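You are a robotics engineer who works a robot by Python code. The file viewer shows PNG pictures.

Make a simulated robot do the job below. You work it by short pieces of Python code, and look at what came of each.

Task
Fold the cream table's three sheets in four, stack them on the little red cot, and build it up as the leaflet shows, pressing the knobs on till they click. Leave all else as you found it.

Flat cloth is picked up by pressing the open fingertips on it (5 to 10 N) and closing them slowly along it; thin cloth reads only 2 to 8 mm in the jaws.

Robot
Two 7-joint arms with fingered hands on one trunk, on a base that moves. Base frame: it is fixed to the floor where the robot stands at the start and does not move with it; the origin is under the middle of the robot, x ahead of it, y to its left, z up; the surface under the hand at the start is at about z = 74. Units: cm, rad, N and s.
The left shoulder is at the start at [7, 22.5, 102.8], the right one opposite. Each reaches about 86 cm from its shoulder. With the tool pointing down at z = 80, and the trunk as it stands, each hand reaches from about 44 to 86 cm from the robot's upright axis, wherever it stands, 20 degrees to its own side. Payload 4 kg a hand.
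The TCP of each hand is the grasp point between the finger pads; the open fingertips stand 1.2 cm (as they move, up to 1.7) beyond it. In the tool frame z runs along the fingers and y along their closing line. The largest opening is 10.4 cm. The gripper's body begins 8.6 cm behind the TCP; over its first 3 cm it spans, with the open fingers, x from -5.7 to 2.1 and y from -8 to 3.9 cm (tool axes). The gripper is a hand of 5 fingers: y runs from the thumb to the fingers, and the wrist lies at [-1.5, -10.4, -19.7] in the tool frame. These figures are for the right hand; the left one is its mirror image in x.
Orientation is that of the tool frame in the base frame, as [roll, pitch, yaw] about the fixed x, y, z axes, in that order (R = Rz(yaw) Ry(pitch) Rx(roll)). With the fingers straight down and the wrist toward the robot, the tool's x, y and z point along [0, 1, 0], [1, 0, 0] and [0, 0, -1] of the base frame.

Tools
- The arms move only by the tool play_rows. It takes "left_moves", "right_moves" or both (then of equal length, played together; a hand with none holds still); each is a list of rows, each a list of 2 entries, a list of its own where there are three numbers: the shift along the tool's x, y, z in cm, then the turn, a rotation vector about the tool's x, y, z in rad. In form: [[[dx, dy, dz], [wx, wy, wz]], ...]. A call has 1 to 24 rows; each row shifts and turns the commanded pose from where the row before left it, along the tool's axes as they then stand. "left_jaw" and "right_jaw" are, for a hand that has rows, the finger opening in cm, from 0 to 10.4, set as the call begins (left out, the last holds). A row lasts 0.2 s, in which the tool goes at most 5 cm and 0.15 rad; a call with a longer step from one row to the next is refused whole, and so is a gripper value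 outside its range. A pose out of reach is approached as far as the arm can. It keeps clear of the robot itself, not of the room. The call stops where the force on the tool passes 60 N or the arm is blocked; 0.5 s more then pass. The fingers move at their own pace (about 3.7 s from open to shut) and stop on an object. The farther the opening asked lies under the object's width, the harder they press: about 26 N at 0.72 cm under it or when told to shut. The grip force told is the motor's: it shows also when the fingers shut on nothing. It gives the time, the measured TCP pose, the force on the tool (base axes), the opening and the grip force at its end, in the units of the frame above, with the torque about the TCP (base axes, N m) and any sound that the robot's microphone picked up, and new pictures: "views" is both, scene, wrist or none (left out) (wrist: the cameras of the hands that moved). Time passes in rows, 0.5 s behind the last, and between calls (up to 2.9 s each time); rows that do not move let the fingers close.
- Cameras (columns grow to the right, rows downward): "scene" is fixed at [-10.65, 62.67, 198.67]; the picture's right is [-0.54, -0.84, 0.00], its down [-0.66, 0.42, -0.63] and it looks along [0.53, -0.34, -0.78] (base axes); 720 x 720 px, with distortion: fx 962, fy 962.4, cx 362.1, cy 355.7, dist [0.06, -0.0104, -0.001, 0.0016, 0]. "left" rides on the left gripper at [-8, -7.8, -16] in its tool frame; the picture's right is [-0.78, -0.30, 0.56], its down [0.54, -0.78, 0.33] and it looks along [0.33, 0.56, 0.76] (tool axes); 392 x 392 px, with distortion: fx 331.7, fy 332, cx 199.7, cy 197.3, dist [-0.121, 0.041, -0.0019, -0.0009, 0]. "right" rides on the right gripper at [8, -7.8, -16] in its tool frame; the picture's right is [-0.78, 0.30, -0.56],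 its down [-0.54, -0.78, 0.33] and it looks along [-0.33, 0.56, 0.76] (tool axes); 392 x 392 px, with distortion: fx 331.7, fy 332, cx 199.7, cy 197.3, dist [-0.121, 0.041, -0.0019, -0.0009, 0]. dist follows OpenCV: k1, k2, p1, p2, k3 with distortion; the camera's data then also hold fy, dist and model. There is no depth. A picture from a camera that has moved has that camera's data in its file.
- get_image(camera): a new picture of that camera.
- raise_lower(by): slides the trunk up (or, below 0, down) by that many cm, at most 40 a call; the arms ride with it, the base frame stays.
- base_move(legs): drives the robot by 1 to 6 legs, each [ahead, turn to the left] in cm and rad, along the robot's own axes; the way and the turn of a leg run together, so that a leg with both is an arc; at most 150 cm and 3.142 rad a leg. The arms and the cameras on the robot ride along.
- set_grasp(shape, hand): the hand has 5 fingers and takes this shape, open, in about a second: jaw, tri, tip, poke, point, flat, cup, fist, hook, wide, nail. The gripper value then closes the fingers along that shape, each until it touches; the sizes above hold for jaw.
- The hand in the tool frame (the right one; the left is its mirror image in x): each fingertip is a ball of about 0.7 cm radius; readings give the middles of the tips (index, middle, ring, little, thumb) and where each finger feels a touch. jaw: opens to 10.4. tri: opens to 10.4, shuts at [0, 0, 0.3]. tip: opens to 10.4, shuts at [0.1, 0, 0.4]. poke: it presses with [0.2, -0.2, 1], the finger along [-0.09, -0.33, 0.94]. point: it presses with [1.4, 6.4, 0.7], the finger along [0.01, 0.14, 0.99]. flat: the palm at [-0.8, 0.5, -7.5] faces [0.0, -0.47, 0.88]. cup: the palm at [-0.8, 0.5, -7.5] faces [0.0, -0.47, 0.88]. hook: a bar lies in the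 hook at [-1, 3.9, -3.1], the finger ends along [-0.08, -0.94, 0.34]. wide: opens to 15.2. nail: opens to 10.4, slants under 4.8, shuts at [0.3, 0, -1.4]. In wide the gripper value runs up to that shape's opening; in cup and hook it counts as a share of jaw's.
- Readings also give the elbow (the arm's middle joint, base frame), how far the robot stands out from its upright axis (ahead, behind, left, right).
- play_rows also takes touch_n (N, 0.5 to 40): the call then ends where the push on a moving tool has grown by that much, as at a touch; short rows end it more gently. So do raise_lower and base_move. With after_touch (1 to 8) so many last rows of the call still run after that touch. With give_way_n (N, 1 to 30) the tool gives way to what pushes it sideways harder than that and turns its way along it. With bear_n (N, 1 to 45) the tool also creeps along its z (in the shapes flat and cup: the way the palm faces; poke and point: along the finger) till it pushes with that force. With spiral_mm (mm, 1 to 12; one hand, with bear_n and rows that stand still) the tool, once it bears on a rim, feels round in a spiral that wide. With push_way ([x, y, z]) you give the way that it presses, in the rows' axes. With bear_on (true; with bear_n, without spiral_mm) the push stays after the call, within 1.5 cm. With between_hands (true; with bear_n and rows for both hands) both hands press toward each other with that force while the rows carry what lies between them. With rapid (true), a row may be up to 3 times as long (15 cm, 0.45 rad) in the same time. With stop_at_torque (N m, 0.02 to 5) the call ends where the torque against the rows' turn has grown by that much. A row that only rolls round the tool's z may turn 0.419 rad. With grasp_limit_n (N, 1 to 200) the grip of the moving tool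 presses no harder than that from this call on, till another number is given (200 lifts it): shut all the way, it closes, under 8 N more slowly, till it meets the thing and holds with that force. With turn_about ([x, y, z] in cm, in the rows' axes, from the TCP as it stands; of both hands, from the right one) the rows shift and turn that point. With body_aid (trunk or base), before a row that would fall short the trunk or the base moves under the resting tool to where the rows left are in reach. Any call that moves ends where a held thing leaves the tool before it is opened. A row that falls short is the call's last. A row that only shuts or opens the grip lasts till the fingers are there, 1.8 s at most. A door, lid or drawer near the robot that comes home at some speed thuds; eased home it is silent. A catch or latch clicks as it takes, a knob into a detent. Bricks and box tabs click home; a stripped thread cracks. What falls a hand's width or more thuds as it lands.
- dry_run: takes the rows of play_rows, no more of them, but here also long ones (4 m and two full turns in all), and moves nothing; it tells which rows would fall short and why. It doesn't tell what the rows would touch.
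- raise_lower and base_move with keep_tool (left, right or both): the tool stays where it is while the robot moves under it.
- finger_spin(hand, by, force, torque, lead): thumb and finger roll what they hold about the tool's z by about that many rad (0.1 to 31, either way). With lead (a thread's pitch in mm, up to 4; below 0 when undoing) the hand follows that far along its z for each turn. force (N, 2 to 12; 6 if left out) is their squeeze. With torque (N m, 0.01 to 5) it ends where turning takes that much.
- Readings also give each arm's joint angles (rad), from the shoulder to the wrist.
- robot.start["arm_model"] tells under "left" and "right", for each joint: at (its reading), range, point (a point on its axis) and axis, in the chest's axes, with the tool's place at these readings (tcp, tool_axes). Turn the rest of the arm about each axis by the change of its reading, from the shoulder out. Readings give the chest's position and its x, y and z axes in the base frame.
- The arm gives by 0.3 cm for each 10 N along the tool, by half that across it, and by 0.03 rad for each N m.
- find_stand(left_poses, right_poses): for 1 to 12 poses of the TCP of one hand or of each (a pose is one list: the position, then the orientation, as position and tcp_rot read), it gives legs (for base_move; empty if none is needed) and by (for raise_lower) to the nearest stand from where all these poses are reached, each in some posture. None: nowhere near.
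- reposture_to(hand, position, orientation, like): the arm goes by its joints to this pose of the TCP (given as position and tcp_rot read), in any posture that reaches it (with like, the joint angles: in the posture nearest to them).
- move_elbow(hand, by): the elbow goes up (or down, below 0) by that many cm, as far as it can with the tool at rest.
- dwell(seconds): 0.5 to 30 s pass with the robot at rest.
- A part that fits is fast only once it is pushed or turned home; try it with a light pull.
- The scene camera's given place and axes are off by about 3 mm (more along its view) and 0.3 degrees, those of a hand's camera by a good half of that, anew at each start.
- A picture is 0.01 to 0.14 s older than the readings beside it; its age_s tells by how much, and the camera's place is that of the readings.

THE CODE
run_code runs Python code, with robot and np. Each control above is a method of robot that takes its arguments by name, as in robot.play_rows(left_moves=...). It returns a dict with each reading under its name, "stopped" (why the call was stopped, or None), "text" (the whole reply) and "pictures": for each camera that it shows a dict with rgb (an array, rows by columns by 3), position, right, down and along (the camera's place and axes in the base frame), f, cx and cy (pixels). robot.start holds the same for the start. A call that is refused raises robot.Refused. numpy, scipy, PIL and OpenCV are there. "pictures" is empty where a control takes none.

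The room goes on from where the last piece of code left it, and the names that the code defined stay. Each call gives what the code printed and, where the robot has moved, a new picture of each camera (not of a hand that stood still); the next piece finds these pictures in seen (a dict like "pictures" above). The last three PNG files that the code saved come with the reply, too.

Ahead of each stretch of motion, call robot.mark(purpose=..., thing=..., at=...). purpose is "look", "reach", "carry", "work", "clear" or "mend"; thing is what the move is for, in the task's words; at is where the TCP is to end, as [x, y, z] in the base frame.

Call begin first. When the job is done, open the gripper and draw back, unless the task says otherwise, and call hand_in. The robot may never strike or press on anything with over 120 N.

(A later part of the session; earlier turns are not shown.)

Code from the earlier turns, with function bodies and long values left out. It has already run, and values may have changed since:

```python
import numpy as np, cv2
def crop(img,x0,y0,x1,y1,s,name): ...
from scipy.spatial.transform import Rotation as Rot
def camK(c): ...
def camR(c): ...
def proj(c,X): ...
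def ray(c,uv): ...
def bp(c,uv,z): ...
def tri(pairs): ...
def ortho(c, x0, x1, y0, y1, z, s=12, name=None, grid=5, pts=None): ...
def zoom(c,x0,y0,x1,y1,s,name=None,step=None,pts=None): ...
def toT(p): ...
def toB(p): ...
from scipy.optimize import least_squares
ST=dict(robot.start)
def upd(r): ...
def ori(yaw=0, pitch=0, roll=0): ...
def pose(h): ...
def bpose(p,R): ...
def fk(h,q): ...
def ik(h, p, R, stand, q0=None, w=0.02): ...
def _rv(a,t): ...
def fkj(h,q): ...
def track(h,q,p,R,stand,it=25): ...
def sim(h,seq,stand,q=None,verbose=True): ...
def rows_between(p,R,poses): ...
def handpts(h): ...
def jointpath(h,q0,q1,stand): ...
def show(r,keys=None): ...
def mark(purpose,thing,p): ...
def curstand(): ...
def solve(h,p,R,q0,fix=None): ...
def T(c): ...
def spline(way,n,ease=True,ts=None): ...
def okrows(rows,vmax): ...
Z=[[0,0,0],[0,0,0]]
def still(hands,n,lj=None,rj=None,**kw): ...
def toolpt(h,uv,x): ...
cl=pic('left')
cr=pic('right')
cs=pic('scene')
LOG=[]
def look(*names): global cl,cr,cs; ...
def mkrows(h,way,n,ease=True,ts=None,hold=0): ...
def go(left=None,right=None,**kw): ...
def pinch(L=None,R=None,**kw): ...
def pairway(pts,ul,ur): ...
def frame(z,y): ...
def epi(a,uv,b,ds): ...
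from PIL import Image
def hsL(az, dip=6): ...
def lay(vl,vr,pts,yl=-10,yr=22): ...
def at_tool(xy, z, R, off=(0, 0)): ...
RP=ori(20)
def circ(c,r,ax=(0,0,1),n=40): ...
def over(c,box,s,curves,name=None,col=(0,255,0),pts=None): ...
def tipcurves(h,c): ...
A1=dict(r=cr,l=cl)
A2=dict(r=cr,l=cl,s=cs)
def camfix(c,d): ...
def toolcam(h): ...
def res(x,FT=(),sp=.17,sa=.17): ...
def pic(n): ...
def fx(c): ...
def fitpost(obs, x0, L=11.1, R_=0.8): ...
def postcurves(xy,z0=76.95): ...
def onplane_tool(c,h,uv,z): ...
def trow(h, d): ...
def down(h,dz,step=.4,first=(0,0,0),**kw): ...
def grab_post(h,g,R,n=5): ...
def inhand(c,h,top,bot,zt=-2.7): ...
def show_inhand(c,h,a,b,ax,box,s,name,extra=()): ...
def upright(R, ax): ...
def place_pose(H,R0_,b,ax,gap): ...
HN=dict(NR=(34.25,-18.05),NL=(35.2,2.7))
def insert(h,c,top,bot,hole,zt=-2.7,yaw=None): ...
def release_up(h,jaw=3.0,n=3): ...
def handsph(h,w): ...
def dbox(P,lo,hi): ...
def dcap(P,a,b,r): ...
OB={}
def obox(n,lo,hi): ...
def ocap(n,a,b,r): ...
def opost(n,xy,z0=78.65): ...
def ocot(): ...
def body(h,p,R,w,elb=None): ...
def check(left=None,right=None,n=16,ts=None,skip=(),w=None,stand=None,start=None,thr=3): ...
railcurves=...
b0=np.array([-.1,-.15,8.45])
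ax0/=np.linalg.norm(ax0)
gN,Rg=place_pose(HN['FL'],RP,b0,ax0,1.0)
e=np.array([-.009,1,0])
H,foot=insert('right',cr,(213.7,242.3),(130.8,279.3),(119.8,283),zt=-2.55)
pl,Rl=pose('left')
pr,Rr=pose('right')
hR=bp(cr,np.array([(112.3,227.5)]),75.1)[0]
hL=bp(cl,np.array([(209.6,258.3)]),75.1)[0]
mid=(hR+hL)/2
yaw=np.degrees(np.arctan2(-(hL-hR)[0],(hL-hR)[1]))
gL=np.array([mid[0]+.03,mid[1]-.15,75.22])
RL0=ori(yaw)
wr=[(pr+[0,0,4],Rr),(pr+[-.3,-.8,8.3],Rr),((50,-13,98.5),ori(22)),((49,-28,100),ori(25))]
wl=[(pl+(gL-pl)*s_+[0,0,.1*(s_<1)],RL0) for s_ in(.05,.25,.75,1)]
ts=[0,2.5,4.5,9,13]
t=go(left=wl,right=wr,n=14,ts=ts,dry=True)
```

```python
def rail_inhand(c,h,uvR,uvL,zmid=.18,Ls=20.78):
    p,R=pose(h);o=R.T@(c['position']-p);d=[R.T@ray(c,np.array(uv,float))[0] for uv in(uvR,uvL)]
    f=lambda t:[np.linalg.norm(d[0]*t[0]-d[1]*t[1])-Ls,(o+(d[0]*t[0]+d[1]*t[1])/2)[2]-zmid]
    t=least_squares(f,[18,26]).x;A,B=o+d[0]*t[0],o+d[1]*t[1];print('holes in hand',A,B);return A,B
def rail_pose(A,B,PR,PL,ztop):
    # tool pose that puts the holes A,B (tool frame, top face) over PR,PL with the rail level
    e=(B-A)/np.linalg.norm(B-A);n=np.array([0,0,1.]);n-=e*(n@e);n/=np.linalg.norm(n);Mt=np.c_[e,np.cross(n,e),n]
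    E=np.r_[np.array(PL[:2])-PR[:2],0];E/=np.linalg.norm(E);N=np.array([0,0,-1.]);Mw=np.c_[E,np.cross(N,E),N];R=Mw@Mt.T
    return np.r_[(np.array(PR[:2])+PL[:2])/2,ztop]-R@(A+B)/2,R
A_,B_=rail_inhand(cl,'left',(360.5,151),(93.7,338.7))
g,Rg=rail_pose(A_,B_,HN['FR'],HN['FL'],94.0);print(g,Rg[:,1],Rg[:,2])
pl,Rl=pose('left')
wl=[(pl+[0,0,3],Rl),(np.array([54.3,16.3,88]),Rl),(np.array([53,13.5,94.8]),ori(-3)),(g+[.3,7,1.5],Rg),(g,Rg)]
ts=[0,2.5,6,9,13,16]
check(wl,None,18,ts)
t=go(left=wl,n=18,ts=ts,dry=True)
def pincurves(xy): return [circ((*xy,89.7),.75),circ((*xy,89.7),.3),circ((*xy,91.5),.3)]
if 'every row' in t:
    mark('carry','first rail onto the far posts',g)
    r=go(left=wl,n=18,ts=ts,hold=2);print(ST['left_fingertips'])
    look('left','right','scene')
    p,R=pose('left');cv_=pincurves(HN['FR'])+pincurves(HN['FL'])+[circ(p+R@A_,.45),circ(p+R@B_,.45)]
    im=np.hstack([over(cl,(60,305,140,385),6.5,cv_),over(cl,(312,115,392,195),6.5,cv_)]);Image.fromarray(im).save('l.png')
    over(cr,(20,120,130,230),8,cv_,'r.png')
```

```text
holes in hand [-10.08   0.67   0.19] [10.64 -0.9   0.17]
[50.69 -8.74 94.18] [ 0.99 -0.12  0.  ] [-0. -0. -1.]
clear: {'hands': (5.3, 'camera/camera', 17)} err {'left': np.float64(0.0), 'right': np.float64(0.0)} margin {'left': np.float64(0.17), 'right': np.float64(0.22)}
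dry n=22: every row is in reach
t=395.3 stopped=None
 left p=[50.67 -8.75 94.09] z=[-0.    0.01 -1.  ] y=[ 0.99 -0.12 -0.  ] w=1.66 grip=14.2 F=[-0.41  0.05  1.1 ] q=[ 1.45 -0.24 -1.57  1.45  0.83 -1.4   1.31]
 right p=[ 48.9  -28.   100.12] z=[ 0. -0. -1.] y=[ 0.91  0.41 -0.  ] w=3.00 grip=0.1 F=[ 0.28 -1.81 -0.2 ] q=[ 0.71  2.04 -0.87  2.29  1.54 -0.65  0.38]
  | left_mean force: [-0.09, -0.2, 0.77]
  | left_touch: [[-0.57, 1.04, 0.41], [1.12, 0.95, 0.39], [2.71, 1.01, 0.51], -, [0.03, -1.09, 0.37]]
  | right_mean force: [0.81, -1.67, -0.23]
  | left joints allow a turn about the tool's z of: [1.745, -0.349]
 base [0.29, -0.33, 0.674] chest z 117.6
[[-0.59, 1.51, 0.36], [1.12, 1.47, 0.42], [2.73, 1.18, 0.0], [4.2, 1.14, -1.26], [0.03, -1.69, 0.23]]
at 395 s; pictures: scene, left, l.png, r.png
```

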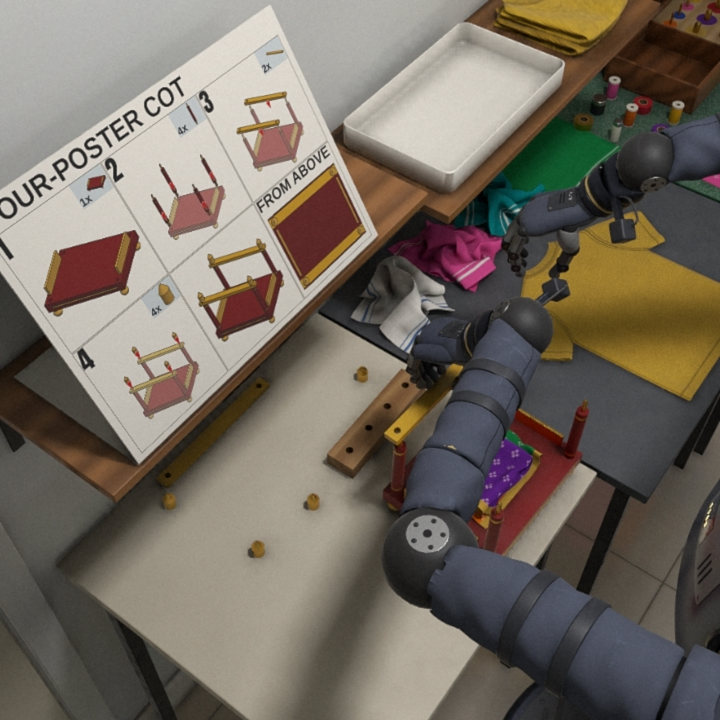

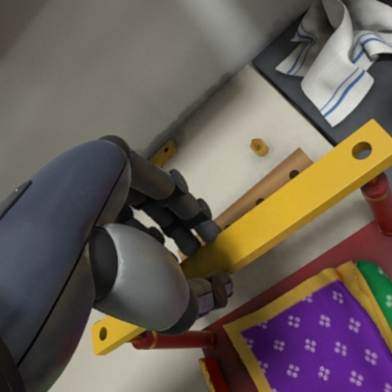

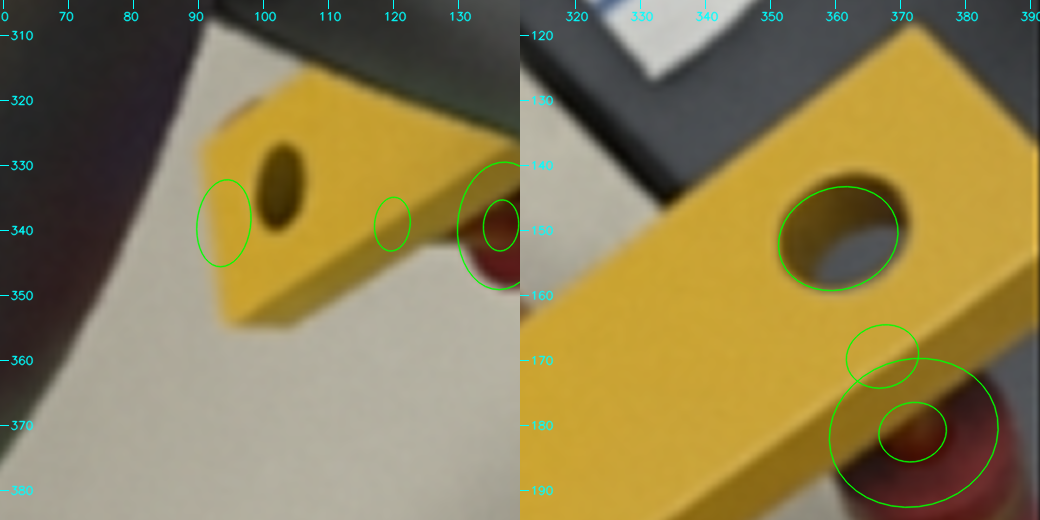

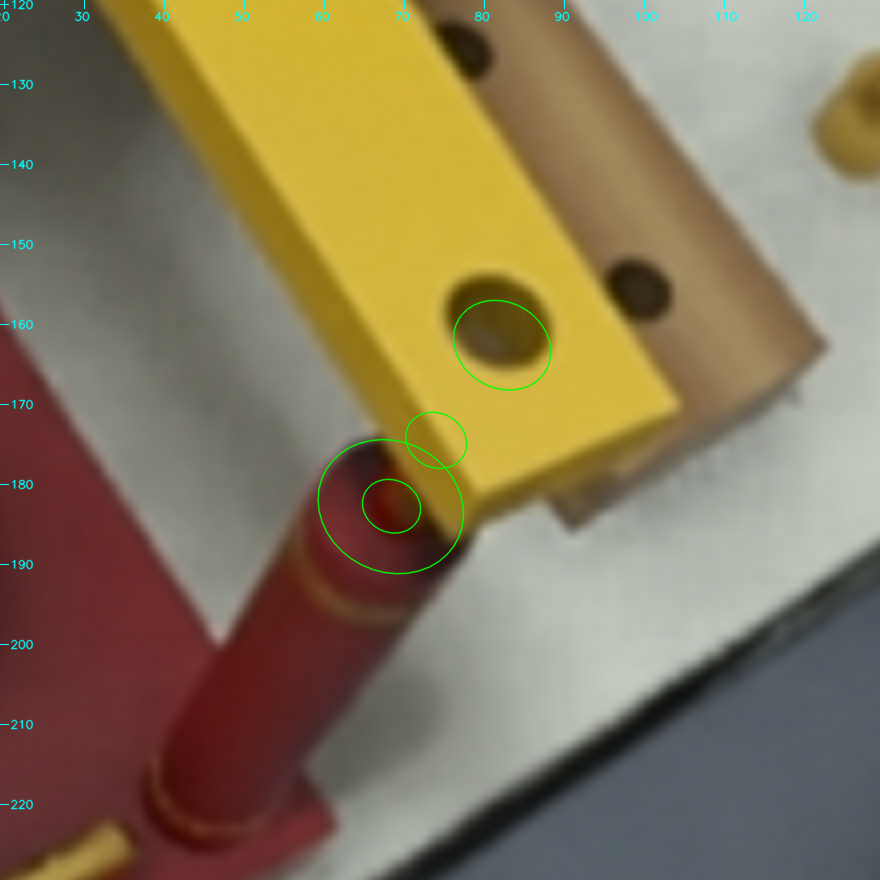

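```python
XR,e=tri([(cl,(361.3,150)),(cr,(81.8,159.7))]);print(XR,e)
p,R=pose('left');print(R.T@(XR-p))
for zm in(0.18,0.3,0.45): A2_,B2_=rail_inhand(cl,'left',(361.3,150),(102.7,333.3),zm);print(p+R@A2_,p+R@B2_,proj(cs,p+R@B2_),proj(cr,p+R@A2_))
zoom(cs,375,405,425,465,14,'b.png',pts=proj(cs,[(*HN['FL'],89.7),(*HN['FL'],91.7)]))
print('FR shoulder',tri([(cl,(372.5,181.5)),(cr,(69.3,182.7))]))
over(cl,(80,290,230,380),6,pincurves(HN['FL'])+[circ((*HN['FL'],78.65),.75)],'l.png')
```

```text
[ 49.86 -18.79  94.49] [0.04, 0.04]
[-10.06   0.39  -0.46]
holes in hand [-10.03   0.21  -0.72] [10.67 -0.47  1.08]
[ 49.69 -18.74  94.76] [51.48  1.9  93.07] [[398.43 431.66]] [[ 79.98 158.77]]
holes in hand [-10.06   0.35  -0.46] [10.65 -0.47  1.06]
[ 49.82 -18.78  94.5 ] [51.48  1.88 93.08] [[398.56 431.54]] [[ 80.84 160.08]]
holes in hand [-10.1    0.52  -0.14] [10.62 -0.49  1.04]
[ 49.98 -18.85  94.17] [51.46  1.85 93.11] [[398.78 431.34]] [[ 81.91 161.69]]
FR shoulder (array([ 50.18, -18.84,  89.65]), [0.06, 0.06])
at 395 s; pictures: b.png, l.png
```

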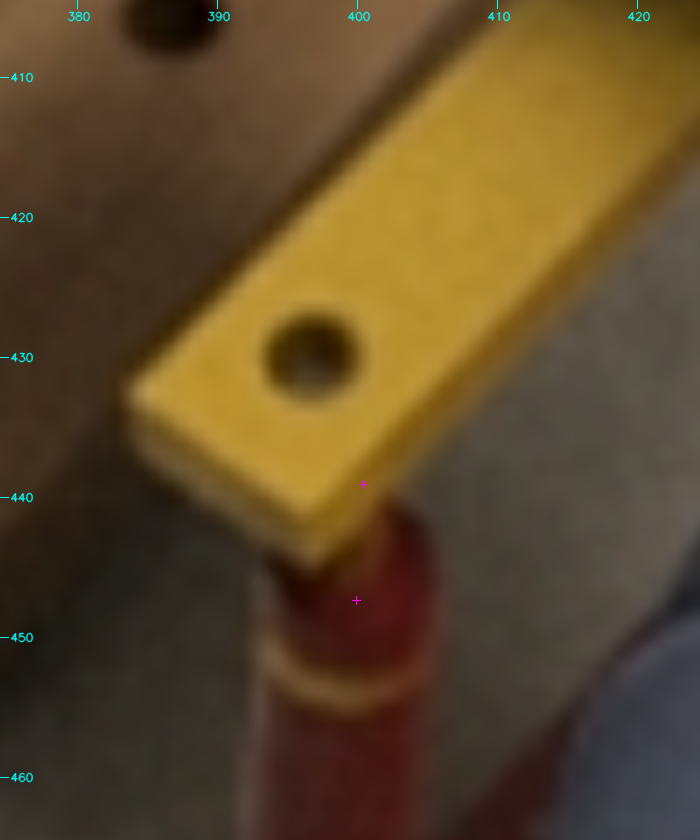

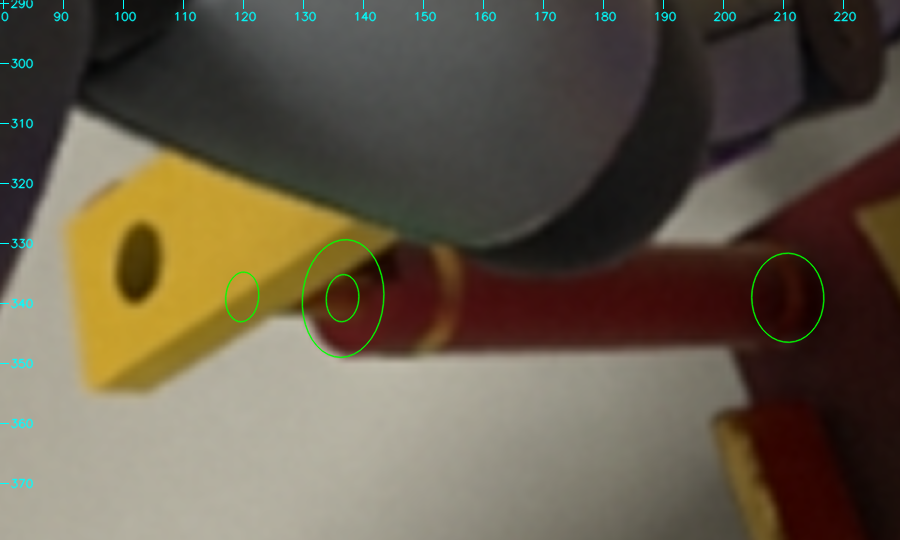

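```python
look('left','right')
p,R=pose('left');A2_,B2_=rail_inhand(cl,'left',(361.3,150),(102.7,333.3),.3)
def railc3(A,B,p,R,roll=0,wd=2.2,ext=1.4,th=1.0):
    a=p+R@A;b=p+R@B;e=(b-a)/np.linalg.norm(b-a);n=-R[:,2];n=n-e*(n@e);n/=np.linalg.norm(n);n=Rot.from_rotvec(e*np.radians(roll)).apply(n);s=np.cross(e,n)
    cs_=[b+e*ext+s*wd/2,b+e*ext-s*wd/2,a-e*ext-s*wd/2,a-e*ext+s*wd/2];o=np.vstack([np.linspace(cs_[i],cs_[(i+1)%4],25) for i in range(4)])
    return [o,o-n*th,circ(a,.46,n),circ(b,.46,n)]
cv_=railc3(A2_,B2_,p,R)
im=np.hstack([over(cl,(70,295,150,375),6.5,cv_),over(cl,(312,110,392,190),6.5,cv_)]);Image.fromarray(im).save('l.png')
over(cr,(20,110,130,200),8,cv_,'r.png')
```

```text
holes in hand [-10.06   0.35  -0.46] [10.65 -0.47  1.06]
at 395 s; pictures: l.png, r.png
```

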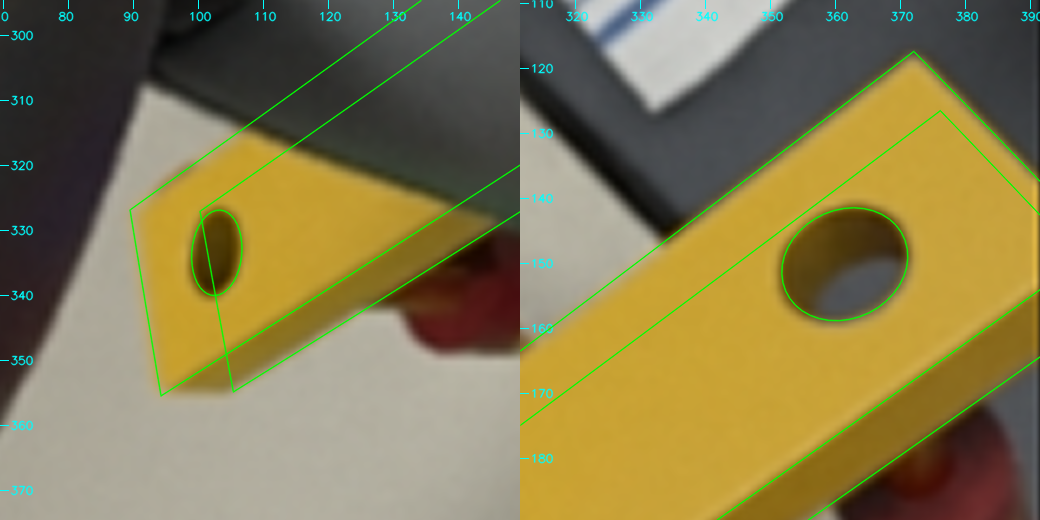

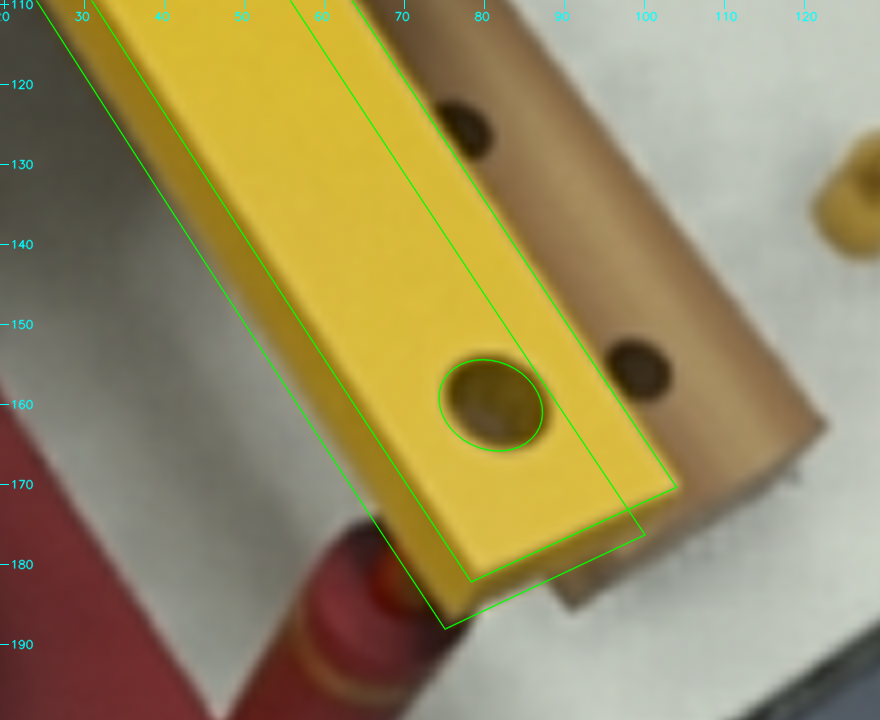

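```python
PFR=np.array([50.19,-18.83]);PFL=np.array([51.1,1.93])
g,Rg=rail_pose(A2_,B2_,PFR,PFL,93.25);print(g,Rg[:,2])
mark('work','first rail onto the pins',g)
r=go(left=[(g,Rg)],n=4,hold=2)
look('left','right','scene')
p,R=pose('left');cv_=railc3(A2_,B2_,p,R)+pincurves(PFR)+pincurves(PFL)
print(p+R@A2_,p+R@B2_)
im=np.hstack([over(cl,(70,295,150,375),6.5,cv_),over(cl,(312,110,392,190),6.5,cv_)]);Image.fromarray(im).save('l.png')
over(cr,(30,130,120,210),10,cv_,'r.png');over(cs,(375,405,425,465),12,cv_,'b.png')
```

```text
[50.68 -8.77 93.53] [ 0.    0.07 -1.  ]
t=396.6 stopped=None
 left p=[50.71 -8.71 93.54] z=[ 0.    0.07 -1.  ] y=[ 1.   -0.09 -0.  ] w=1.63 grip=13.8 F=[ 0.16 -1.56  1.3 ] q=[ 1.45 -0.28 -1.6   1.41  0.82 -1.45  1.32]
 right p=[ 48.9  -28.02 100.12] z=[ 0. -0. -1.] y=[ 0.91  0.41 -0.  ] w=3.00 grip=0.0 F=[ 0.11 -1.97 -0.5 ] q=[ 0.71  2.04 -0.87  2.29  1.54 -0.65  0.38]
  | left_mean force: [0.64, -1.33, 1.32]
  | left_touch: [[-0.63, 1.09, 0.4], [1.06, 1.03, 0.34], [2.71, 0.9, 0.65], -, [0.01, -1.11, 0.3]]
  | right_mean force: [0.72, -1.72, -0.4]
  | left joints allow a turn about the tool's z of: [1.745, -0.175]
 base [0.29, -0.33, 0.674] chest z 117.6
[ 50.2  -18.77  93.32] [51.15  1.98 93.2 ]
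at 397 s; pictures: scene, left, l.png, r.png, b.png
```

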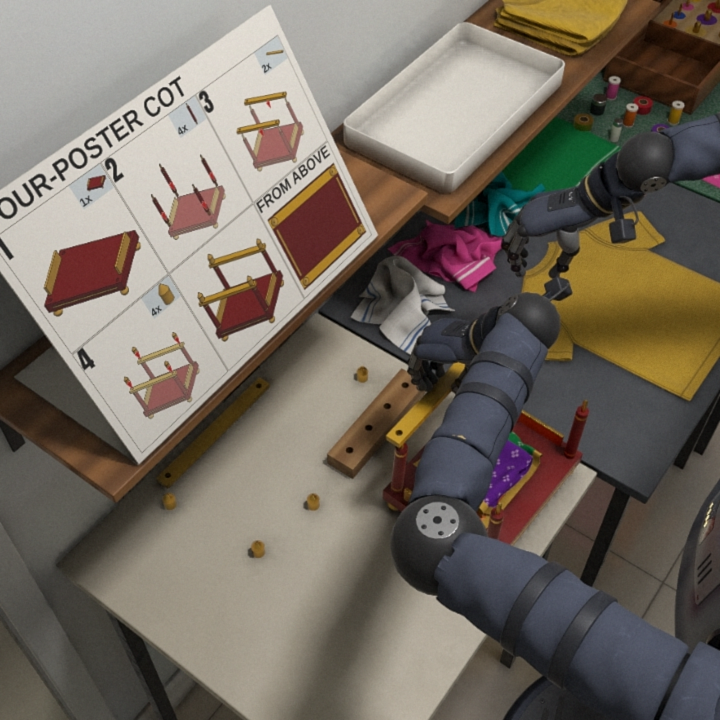

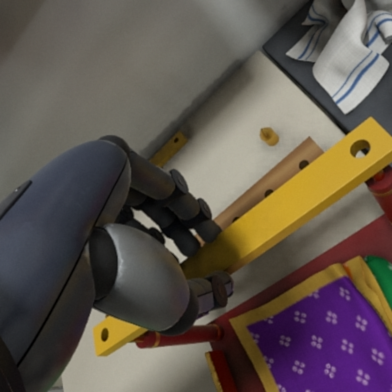

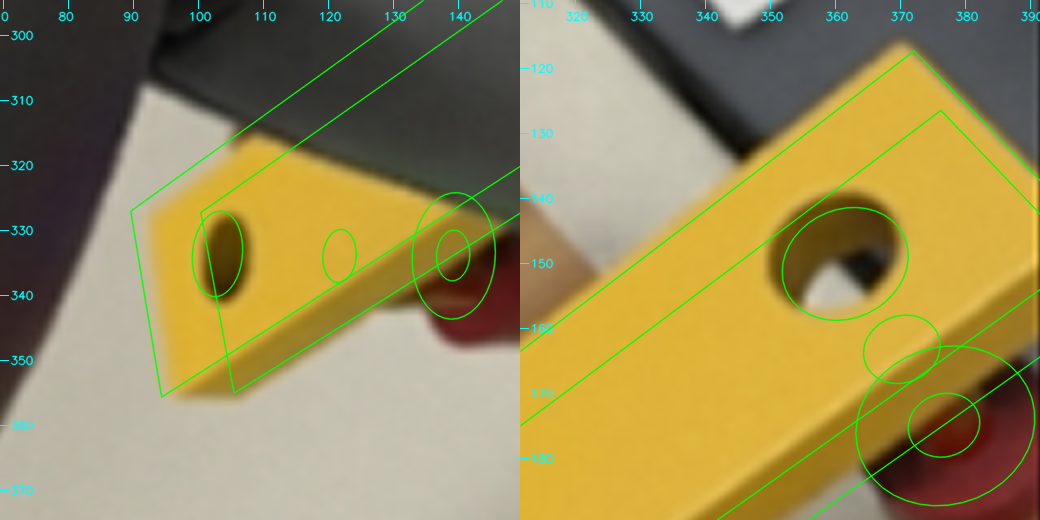

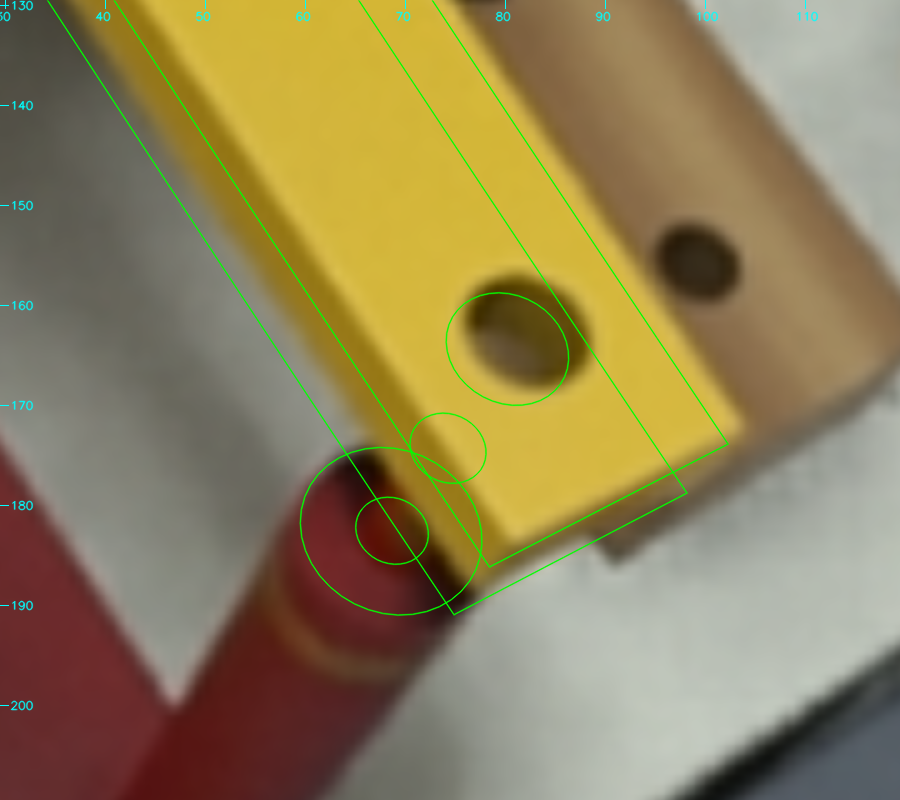

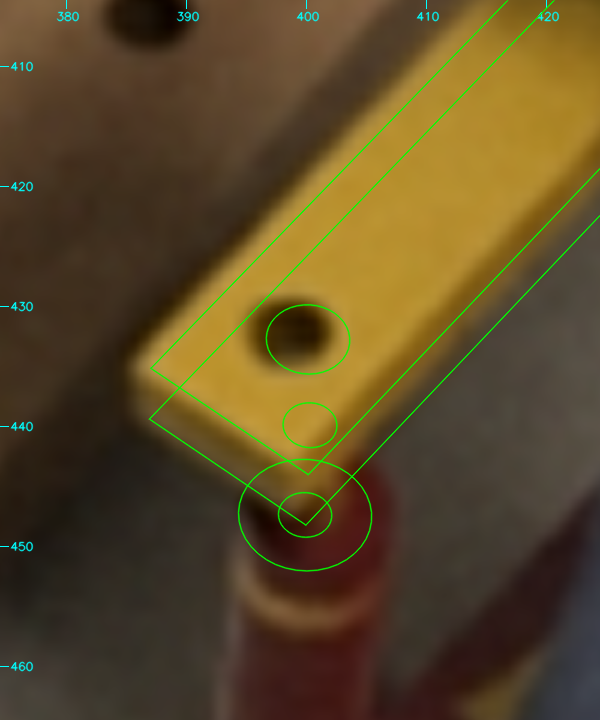

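```python
look('left','right','scene')
XR,e=tri([(cl,(360,148.3)),(cr,(82.2,162.5))]);print(XR,e)
p,R=pose('left')
A3_,B3_=rail_inhand(cl,'left',(360,148.3),(104.5,334.3),.3);print(p+R@A3_,p+R@B3_)
print('FL shoulder',bp(cl,np.array([(140.5,339)]),89.7),bp(cs,np.array([(400.5+1.2,448.8+1.2)]),89.7))
over(cl,(80,290,230,380),6,pincurves(PFL)+[circ((*PFL,78.65),.75)],'l.png')
zoom(cs,375,415,425,505,10,'b.png')
# pin length from the rack pictures
for c,uv in((fx(A1['r']),(193,157)),(fx(A2['r']),(162,184))):
    d=ray(c,np.array(uv,float))[0];o=c['position'];t=(np.array([61.52,-10.1])-o[:2])@d[:2]/(d[:2]@d[:2]);print(o+t*d)
zoom(A1['r'],150,140,210,200,14,'r.png')
```

```text
[ 50.27 -18.77  93.51] [0.05, 0.05]
holes in hand [-10.04   0.39  -0.6 ] [10.64 -0.54  1.2 ]
[ 50.24 -18.77  93.45] [51.09  1.99 93.07]
FL shoulder [[50.66  1.94 89.7 ]] [[50.66  2.14 89.7 ]]
[ 61.52 -10.04  90.24]
[ 61.52 -10.18  90.31]
at 397 s; pictures: l.png, b.png, r.png
```

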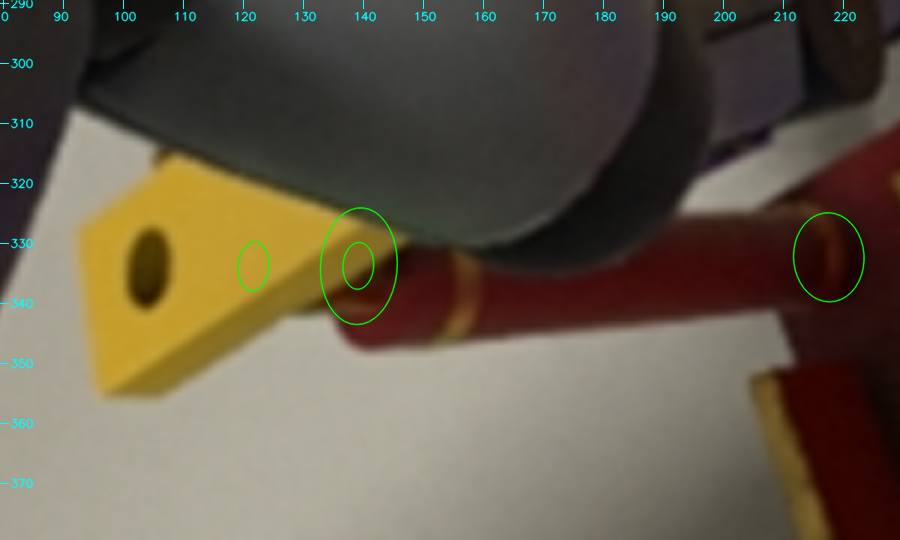

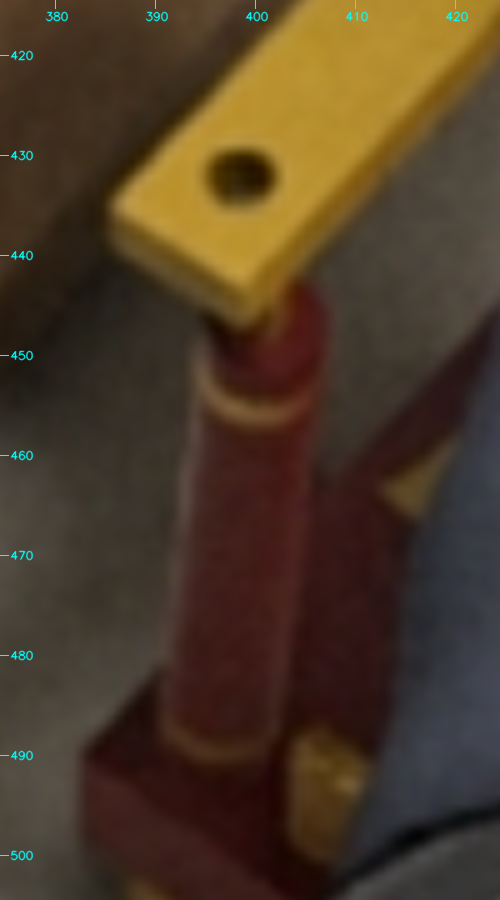

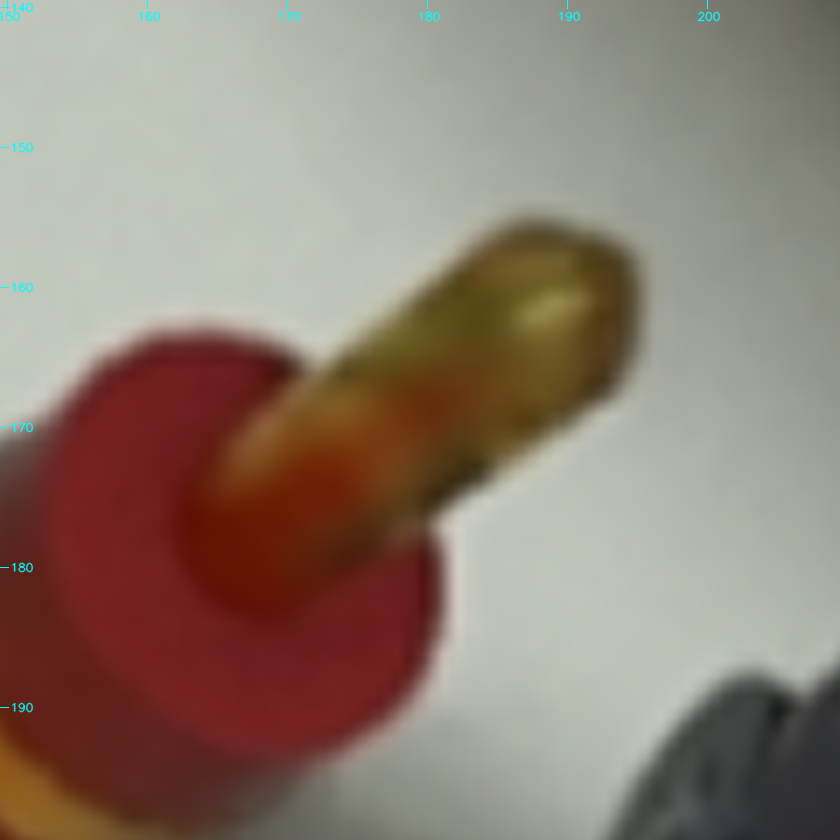

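```python
g,Rg=rail_pose(A3_,B3_,PFR,PFL,93.8);print(g,Rg[:,2])
mark('mend','first rail (rested on the pin tip)',g)
r=go(left=[(g,Rg)],n=3,hold=2)
look('left','right','scene')
p,R=pose('left');cv_=railc3(A3_,B3_,p,R)+pincurves(PFR)+pincurves(PFL)
print(p+R@A3_,p+R@B3_)
im=np.hstack([over(cl,(80,295,160,375),6.5,cv_),over(cl,(312,110,392,190),6.5,cv_)]);Image.fromarray(im).save('l.png')
over(cr,(30,130,120,210),10,cv_,'r.png')
```

```text
[50.69 -8.78 94.07] [ 0.    0.09 -1.  ]
t=397.7 stopped=None
 left p=[50.65 -8.85 94.04] z=[ 0.    0.08 -1.  ] y=[ 1.   -0.09 -0.  ] w=1.63 grip=14.2 F=[ 1.8  -0.04  0.3 ] q=[ 1.46 -0.29 -1.59  1.4   0.83 -1.47  1.31]
 right p=[ 48.9  -28.   100.12] z=[ 0. -0. -1.] y=[ 0.91  0.41 -0.  ] w=3.00 grip=0.0 F=[ 0.05 -1.84 -0.4 ] q=[ 0.71  2.04 -0.87  2.29  1.54 -0.65  0.38]
  | left_mean force: [1.72, 0.48, 0.34]
  | left_touch: [[-0.62, 1.08, 0.41], [1.08, 0.96, 0.39], [2.67, 0.92, 0.64], -, [-0.01, -1.14, 0.27]]
  | right_mean force: [0.72, -1.77, -0.38]
  | left joints allow a turn about the tool's z of: [1.745, -0.175]
 base [0.29, -0.33, 0.674] chest z 117.6
[ 50.18 -18.9   93.83] [51.03  1.86 93.7 ]
at 398 s; pictures: scene, left, l.png, r.png
```

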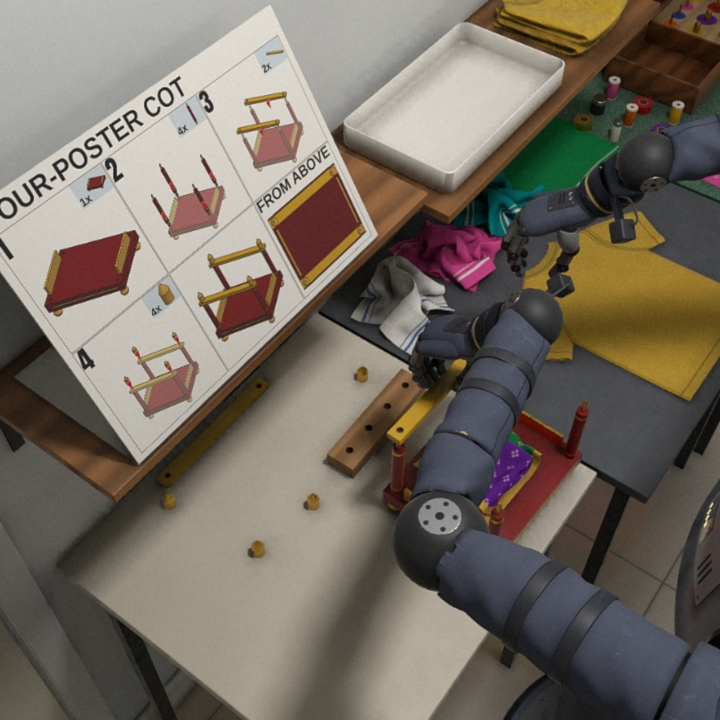

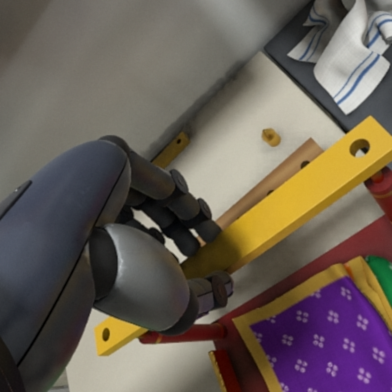

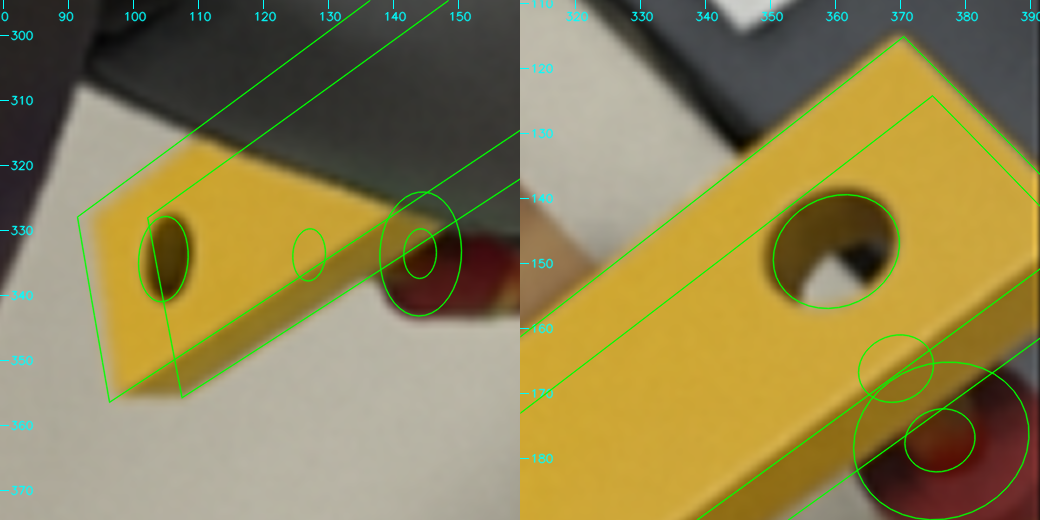

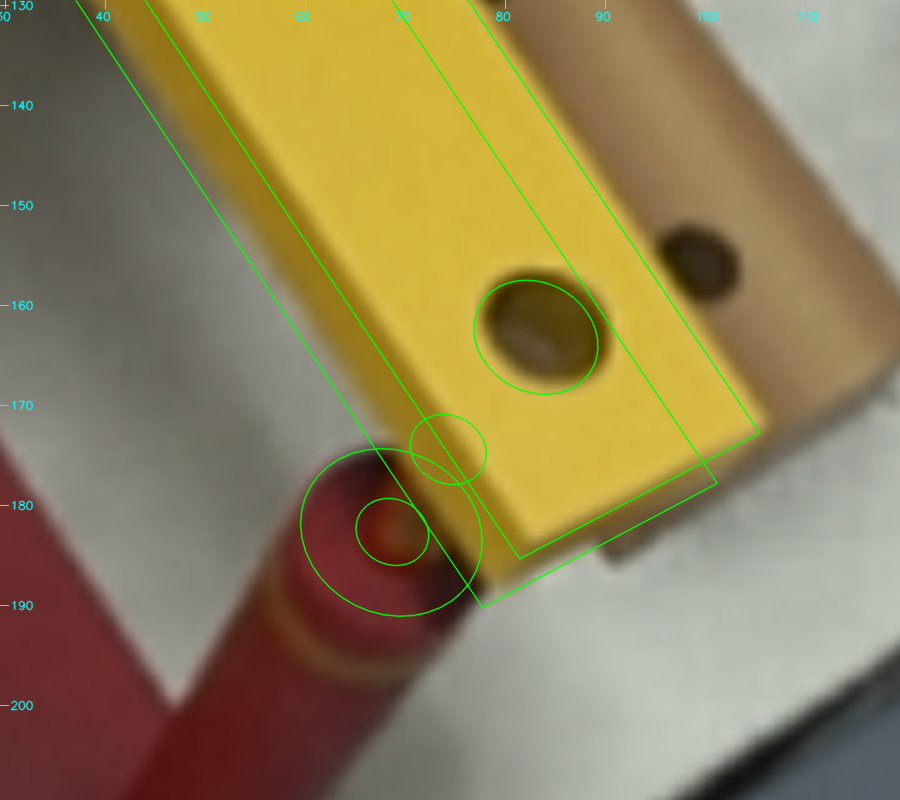

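```python
mark('work','first rail onto the pins',pose('left')[0]-[0,0,3.1])
r=down('left',3.3,.37,first=(.04,.07,-.2),touch_n=5)
look('left','right','scene')
p,R=pose('left');cv_=pincurves(PFR)+pincurves(PFL)
print(p+R@A3_,p+R@B3_)
im=np.hstack([over(cl,(70,295,150,375),6.5,cv_),over(cl,(312,110,392,190),6.5,cv_)]);Image.fromarray(im).save('l.png')
over(cr,(30,140,120,220),10,cv_,'r.png');zoom(cs,375,415,425,505,8,'b.png')
```

```text
t=400.4 stopped=stopped in row 10 (left hand): the force on the tool changed by as much as was asked; the commanded pose now lies on the row's line, as far along as the tool got
 left p=[50.67 -8.75 90.95] z=[ 0.01  0.09 -1.  ] y=[ 1.   -0.09  0.  ] w=1.66 grip=14.2 F=[ 0.44 -1.66  1.6 ] q=[ 1.38 -0.29 -1.61  1.39  0.74 -1.46  1.3 ]
 right p=[ 48.89 -28.   100.12] z=[ 0. -0. -1.] y=[ 0.91  0.41 -0.  ] w=3.00 grip=0.1 F=[-0.78 -2.06 -0.3 ] q=[ 0.71  2.04 -0.87  2.29  1.54 -0.65  0.38]
  | left_touch: [[-0.63, 0.98, 0.39], [1.09, 1.04, 0.34], [2.68, 0.95, 0.56], -, [-0.05, -1.2, 0.26]]
  | left joints allow a turn about the tool's z of: [1.745, -0.175]
  | stopped in row 10 (left hand): the force on the tool changed by as much as was asked; the commanded pose now lies on the row's line, as far along as the tool got
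 base [0.29, -0.33, 0.674] chest z 117.6
[[-0.52, 1.56, 0.39], [1.21, 1.36, 0.28], [2.84, 1.18, -0.06], [4.2, 1.14, -1.26], [0.03, -1.69, 0.23]]
[ 50.2  -18.81  90.68] [51.07  1.96 90.67]
at 400 s; pictures: scene, left, l.png, r.png, b.png
```

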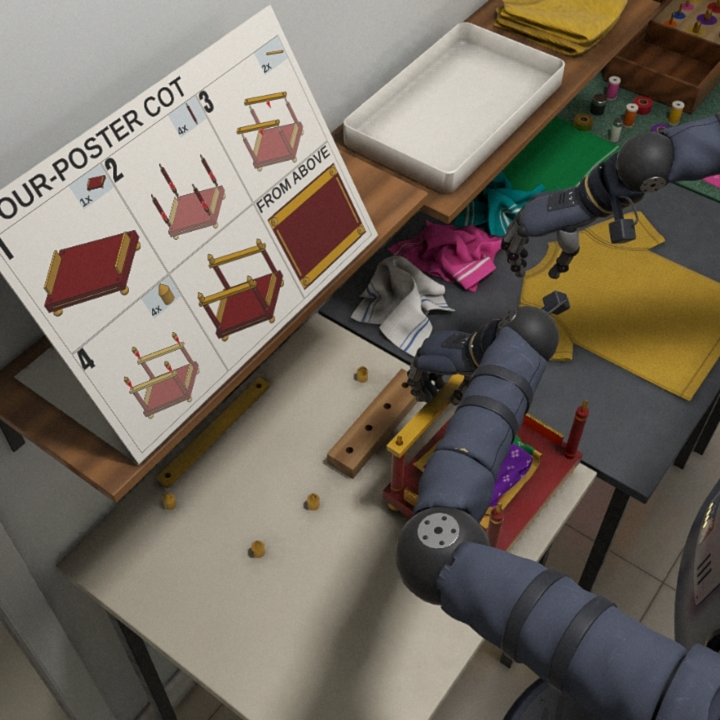

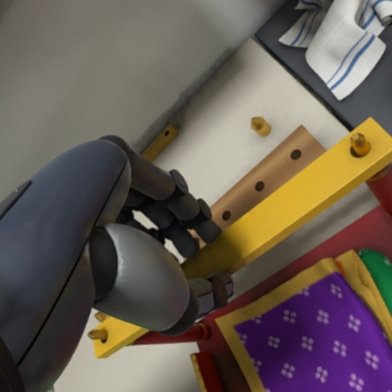

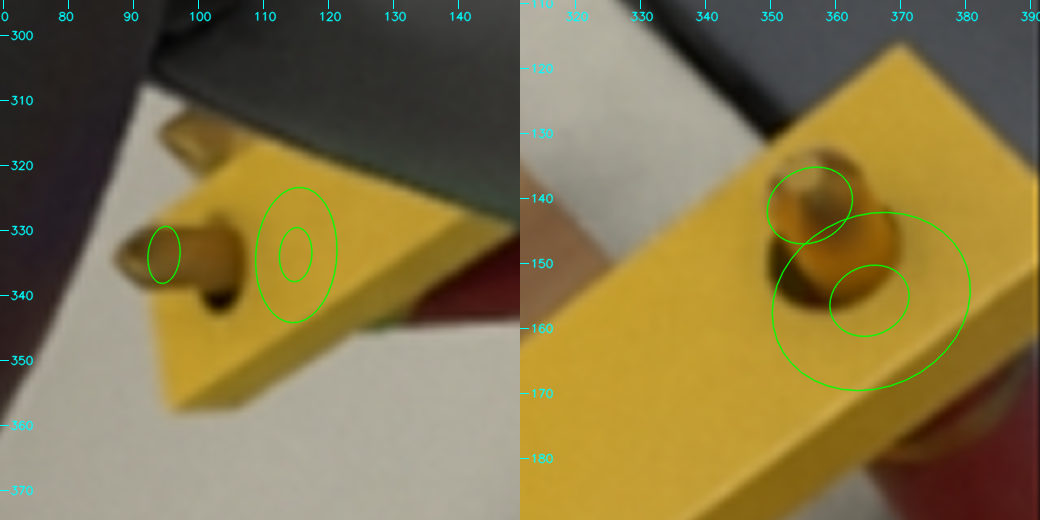

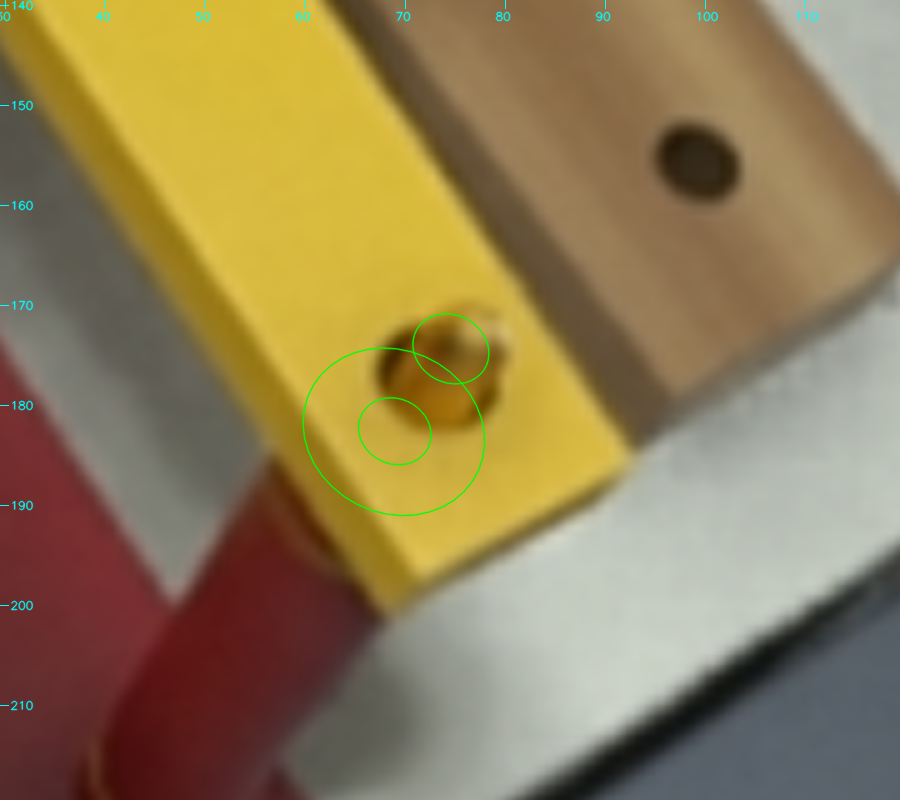

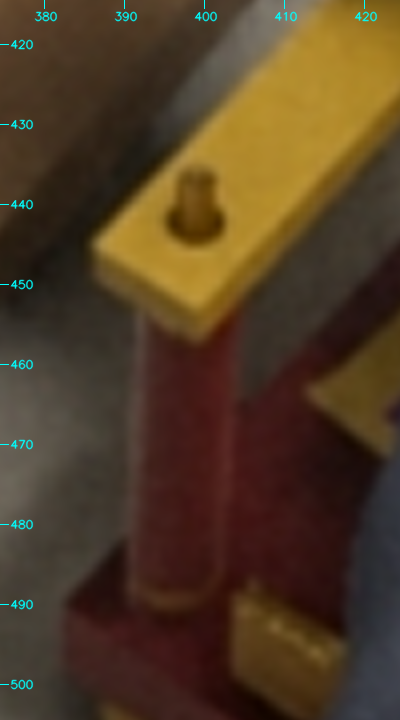

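```python
ocap('rail1',(50.1,-20,90.2),(51.2,3.1,90.2),1.2)
def rend(c,uv,z=74): return bp(c,np.array(uv,float).reshape(-1,2),z)
ims=[]
for c in (fx(A1['r']),[c for c in LOG if c['name']=='left' and abs(c['t']-371.5)<.2][-1],[c for c in LOG if c['name']=='right' and abs(c['t']-380.2)<.2][-1]):
    ims.append(ortho(c,66,92,-22,30,74.0,18))
Image.fromarray(np.vstack(ims)).save('a.png')
def reach(h,seq,stand,q):
    out=[]
    for p,R in seq:
        best=None
        q,e,pts,m=track(h,q,np.array(p,float),R,stand,80);out.append((round(float(e),1),round(float(m),2)))
    return out
qL=np.array([1.18,0.52,-1.71,1.49,0.64,-0.81,1.07]);qR=np.array([0.76,1.16,-0.98,1.91,0.8,-1.01,0.77])
RN=Rg.copy()
seqL=[((78.3,8,76.2),ori(0,8)),((75,6.5,75.25),ori(0)),((55,4,96),ori(0)),((34.7,-8,95),RN),((34.7,-8,91),RN),((35.1,2.7,93),ori(-30)),((78.1,22,75.5),ori(0)),((78.1,22,75.5),ori(0,15)),((34.2,-18,93),ori(-55))]
seqR=[((70,-14,75.5),ori(10)),((50.2,-18.8,93),ori(20)),((34.2,-18,93),ori(40)),((51.1,1.9,93),ori(20))]
for st in((0,0,0,117.7),(0,0,0,108),(5,.8,0,117.7),(5,.8,0,110),(3,.3,-.15,112),(0,0,-.2,112),(8,1.2,0,117.7)):
    print(st,reach('left',seqL,st,qL),reach('right',seqR,st,qR))
```

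```text
(0, 0, 0, 117.7) [(0.0, 0.15), (0.0, 0.35), (0.0, 0.53), (0.0, 0.32), (0.0, 0.31), (0.3, 0.03), (1.0, 0.03), (138.0, 0.03), (99.5, 0.03)] [(0.0, 0.75), (0.0, 0.37), (5.7, 0.03), (0.0, 0.6)]
(0, 0, 0, 108) [(0.0, 0.53), (0.0, 0.52), (0.0, 0.55), (0.0, 0.38), (0.0, 0.34), (0.4, 0.03), (0.0, 0.61), (0.0, 0.87), (0.0, 0.41)] [(0.0, 0.84), (0.0, 0.37), (5.2, 0.03), (0.0, 0.6)]
(5, 0.8, 0, 117.7) [(0.0, 0.57), (0.0, 0.55), (0.0, 0.48), (0.0, 0.19), (0.0, 0.18), (5.3, 0.03), (0.0, 0.8), (0.0, 0.89), (0.0, 0.32)] [(0.0, 0.89), (0.0, 0.2), (14.8, 0.03), (0.0, 0.42)]
(5, 0.8, 0, 110) [(0.0, 0.66), (0.0, 0.63), (0.0, 0.5), (0.0, 0.26), (0.0, 0.21), (5.9, 0.03), (0.0, 0.9), (0.0, 0.98), (0.0, 0.32)] [(0.0, 0.91), (0.0, 0.19), (13.8, 0.03), (0.0, 0.41)]
(3, 0.3, -0.15, 112) [(0.0, 0.86), (0.0, 0.83), (0.0, 0.41), (0.0, 0.25), (0.0, 0.25), (9.4, 0.03), (0.0, 1.05), (0.0, 1.16), (0.0, 0.37)] [(0.0, 0.66), (0.0, 0.38), (5.6, 0.03), (0.0, 0.61)]
(0, 0, -0.2, 112) [(0.0, 0.87), (0.0, 0.85), (0.0, 0.46), (0.0, 0.25), (0.0, 0.25), (7.8, 0.03), (0.0, 0.91), (0.0, 1.14), (0.0, 0.38)] [(0.0, 0.47), (0.0, 0.53), (0.0, 0.04), (0.0, 0.56)]
(8, 1.2, 0, 117.7) [(0.0, 0.65), (0.0, 0.62), (0.0, 0.39), (0.0, 0.11), (0.0, 0.1), (7.9, 0.03), (0.0, 0.9), (0.0, 0.96), (0.0, 0.26)] [(0.0, 0.96), (0.0, 0.1), (22.3, 0.03), (0.0, 0.32)]
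at 400 s; pictures: a.png
```

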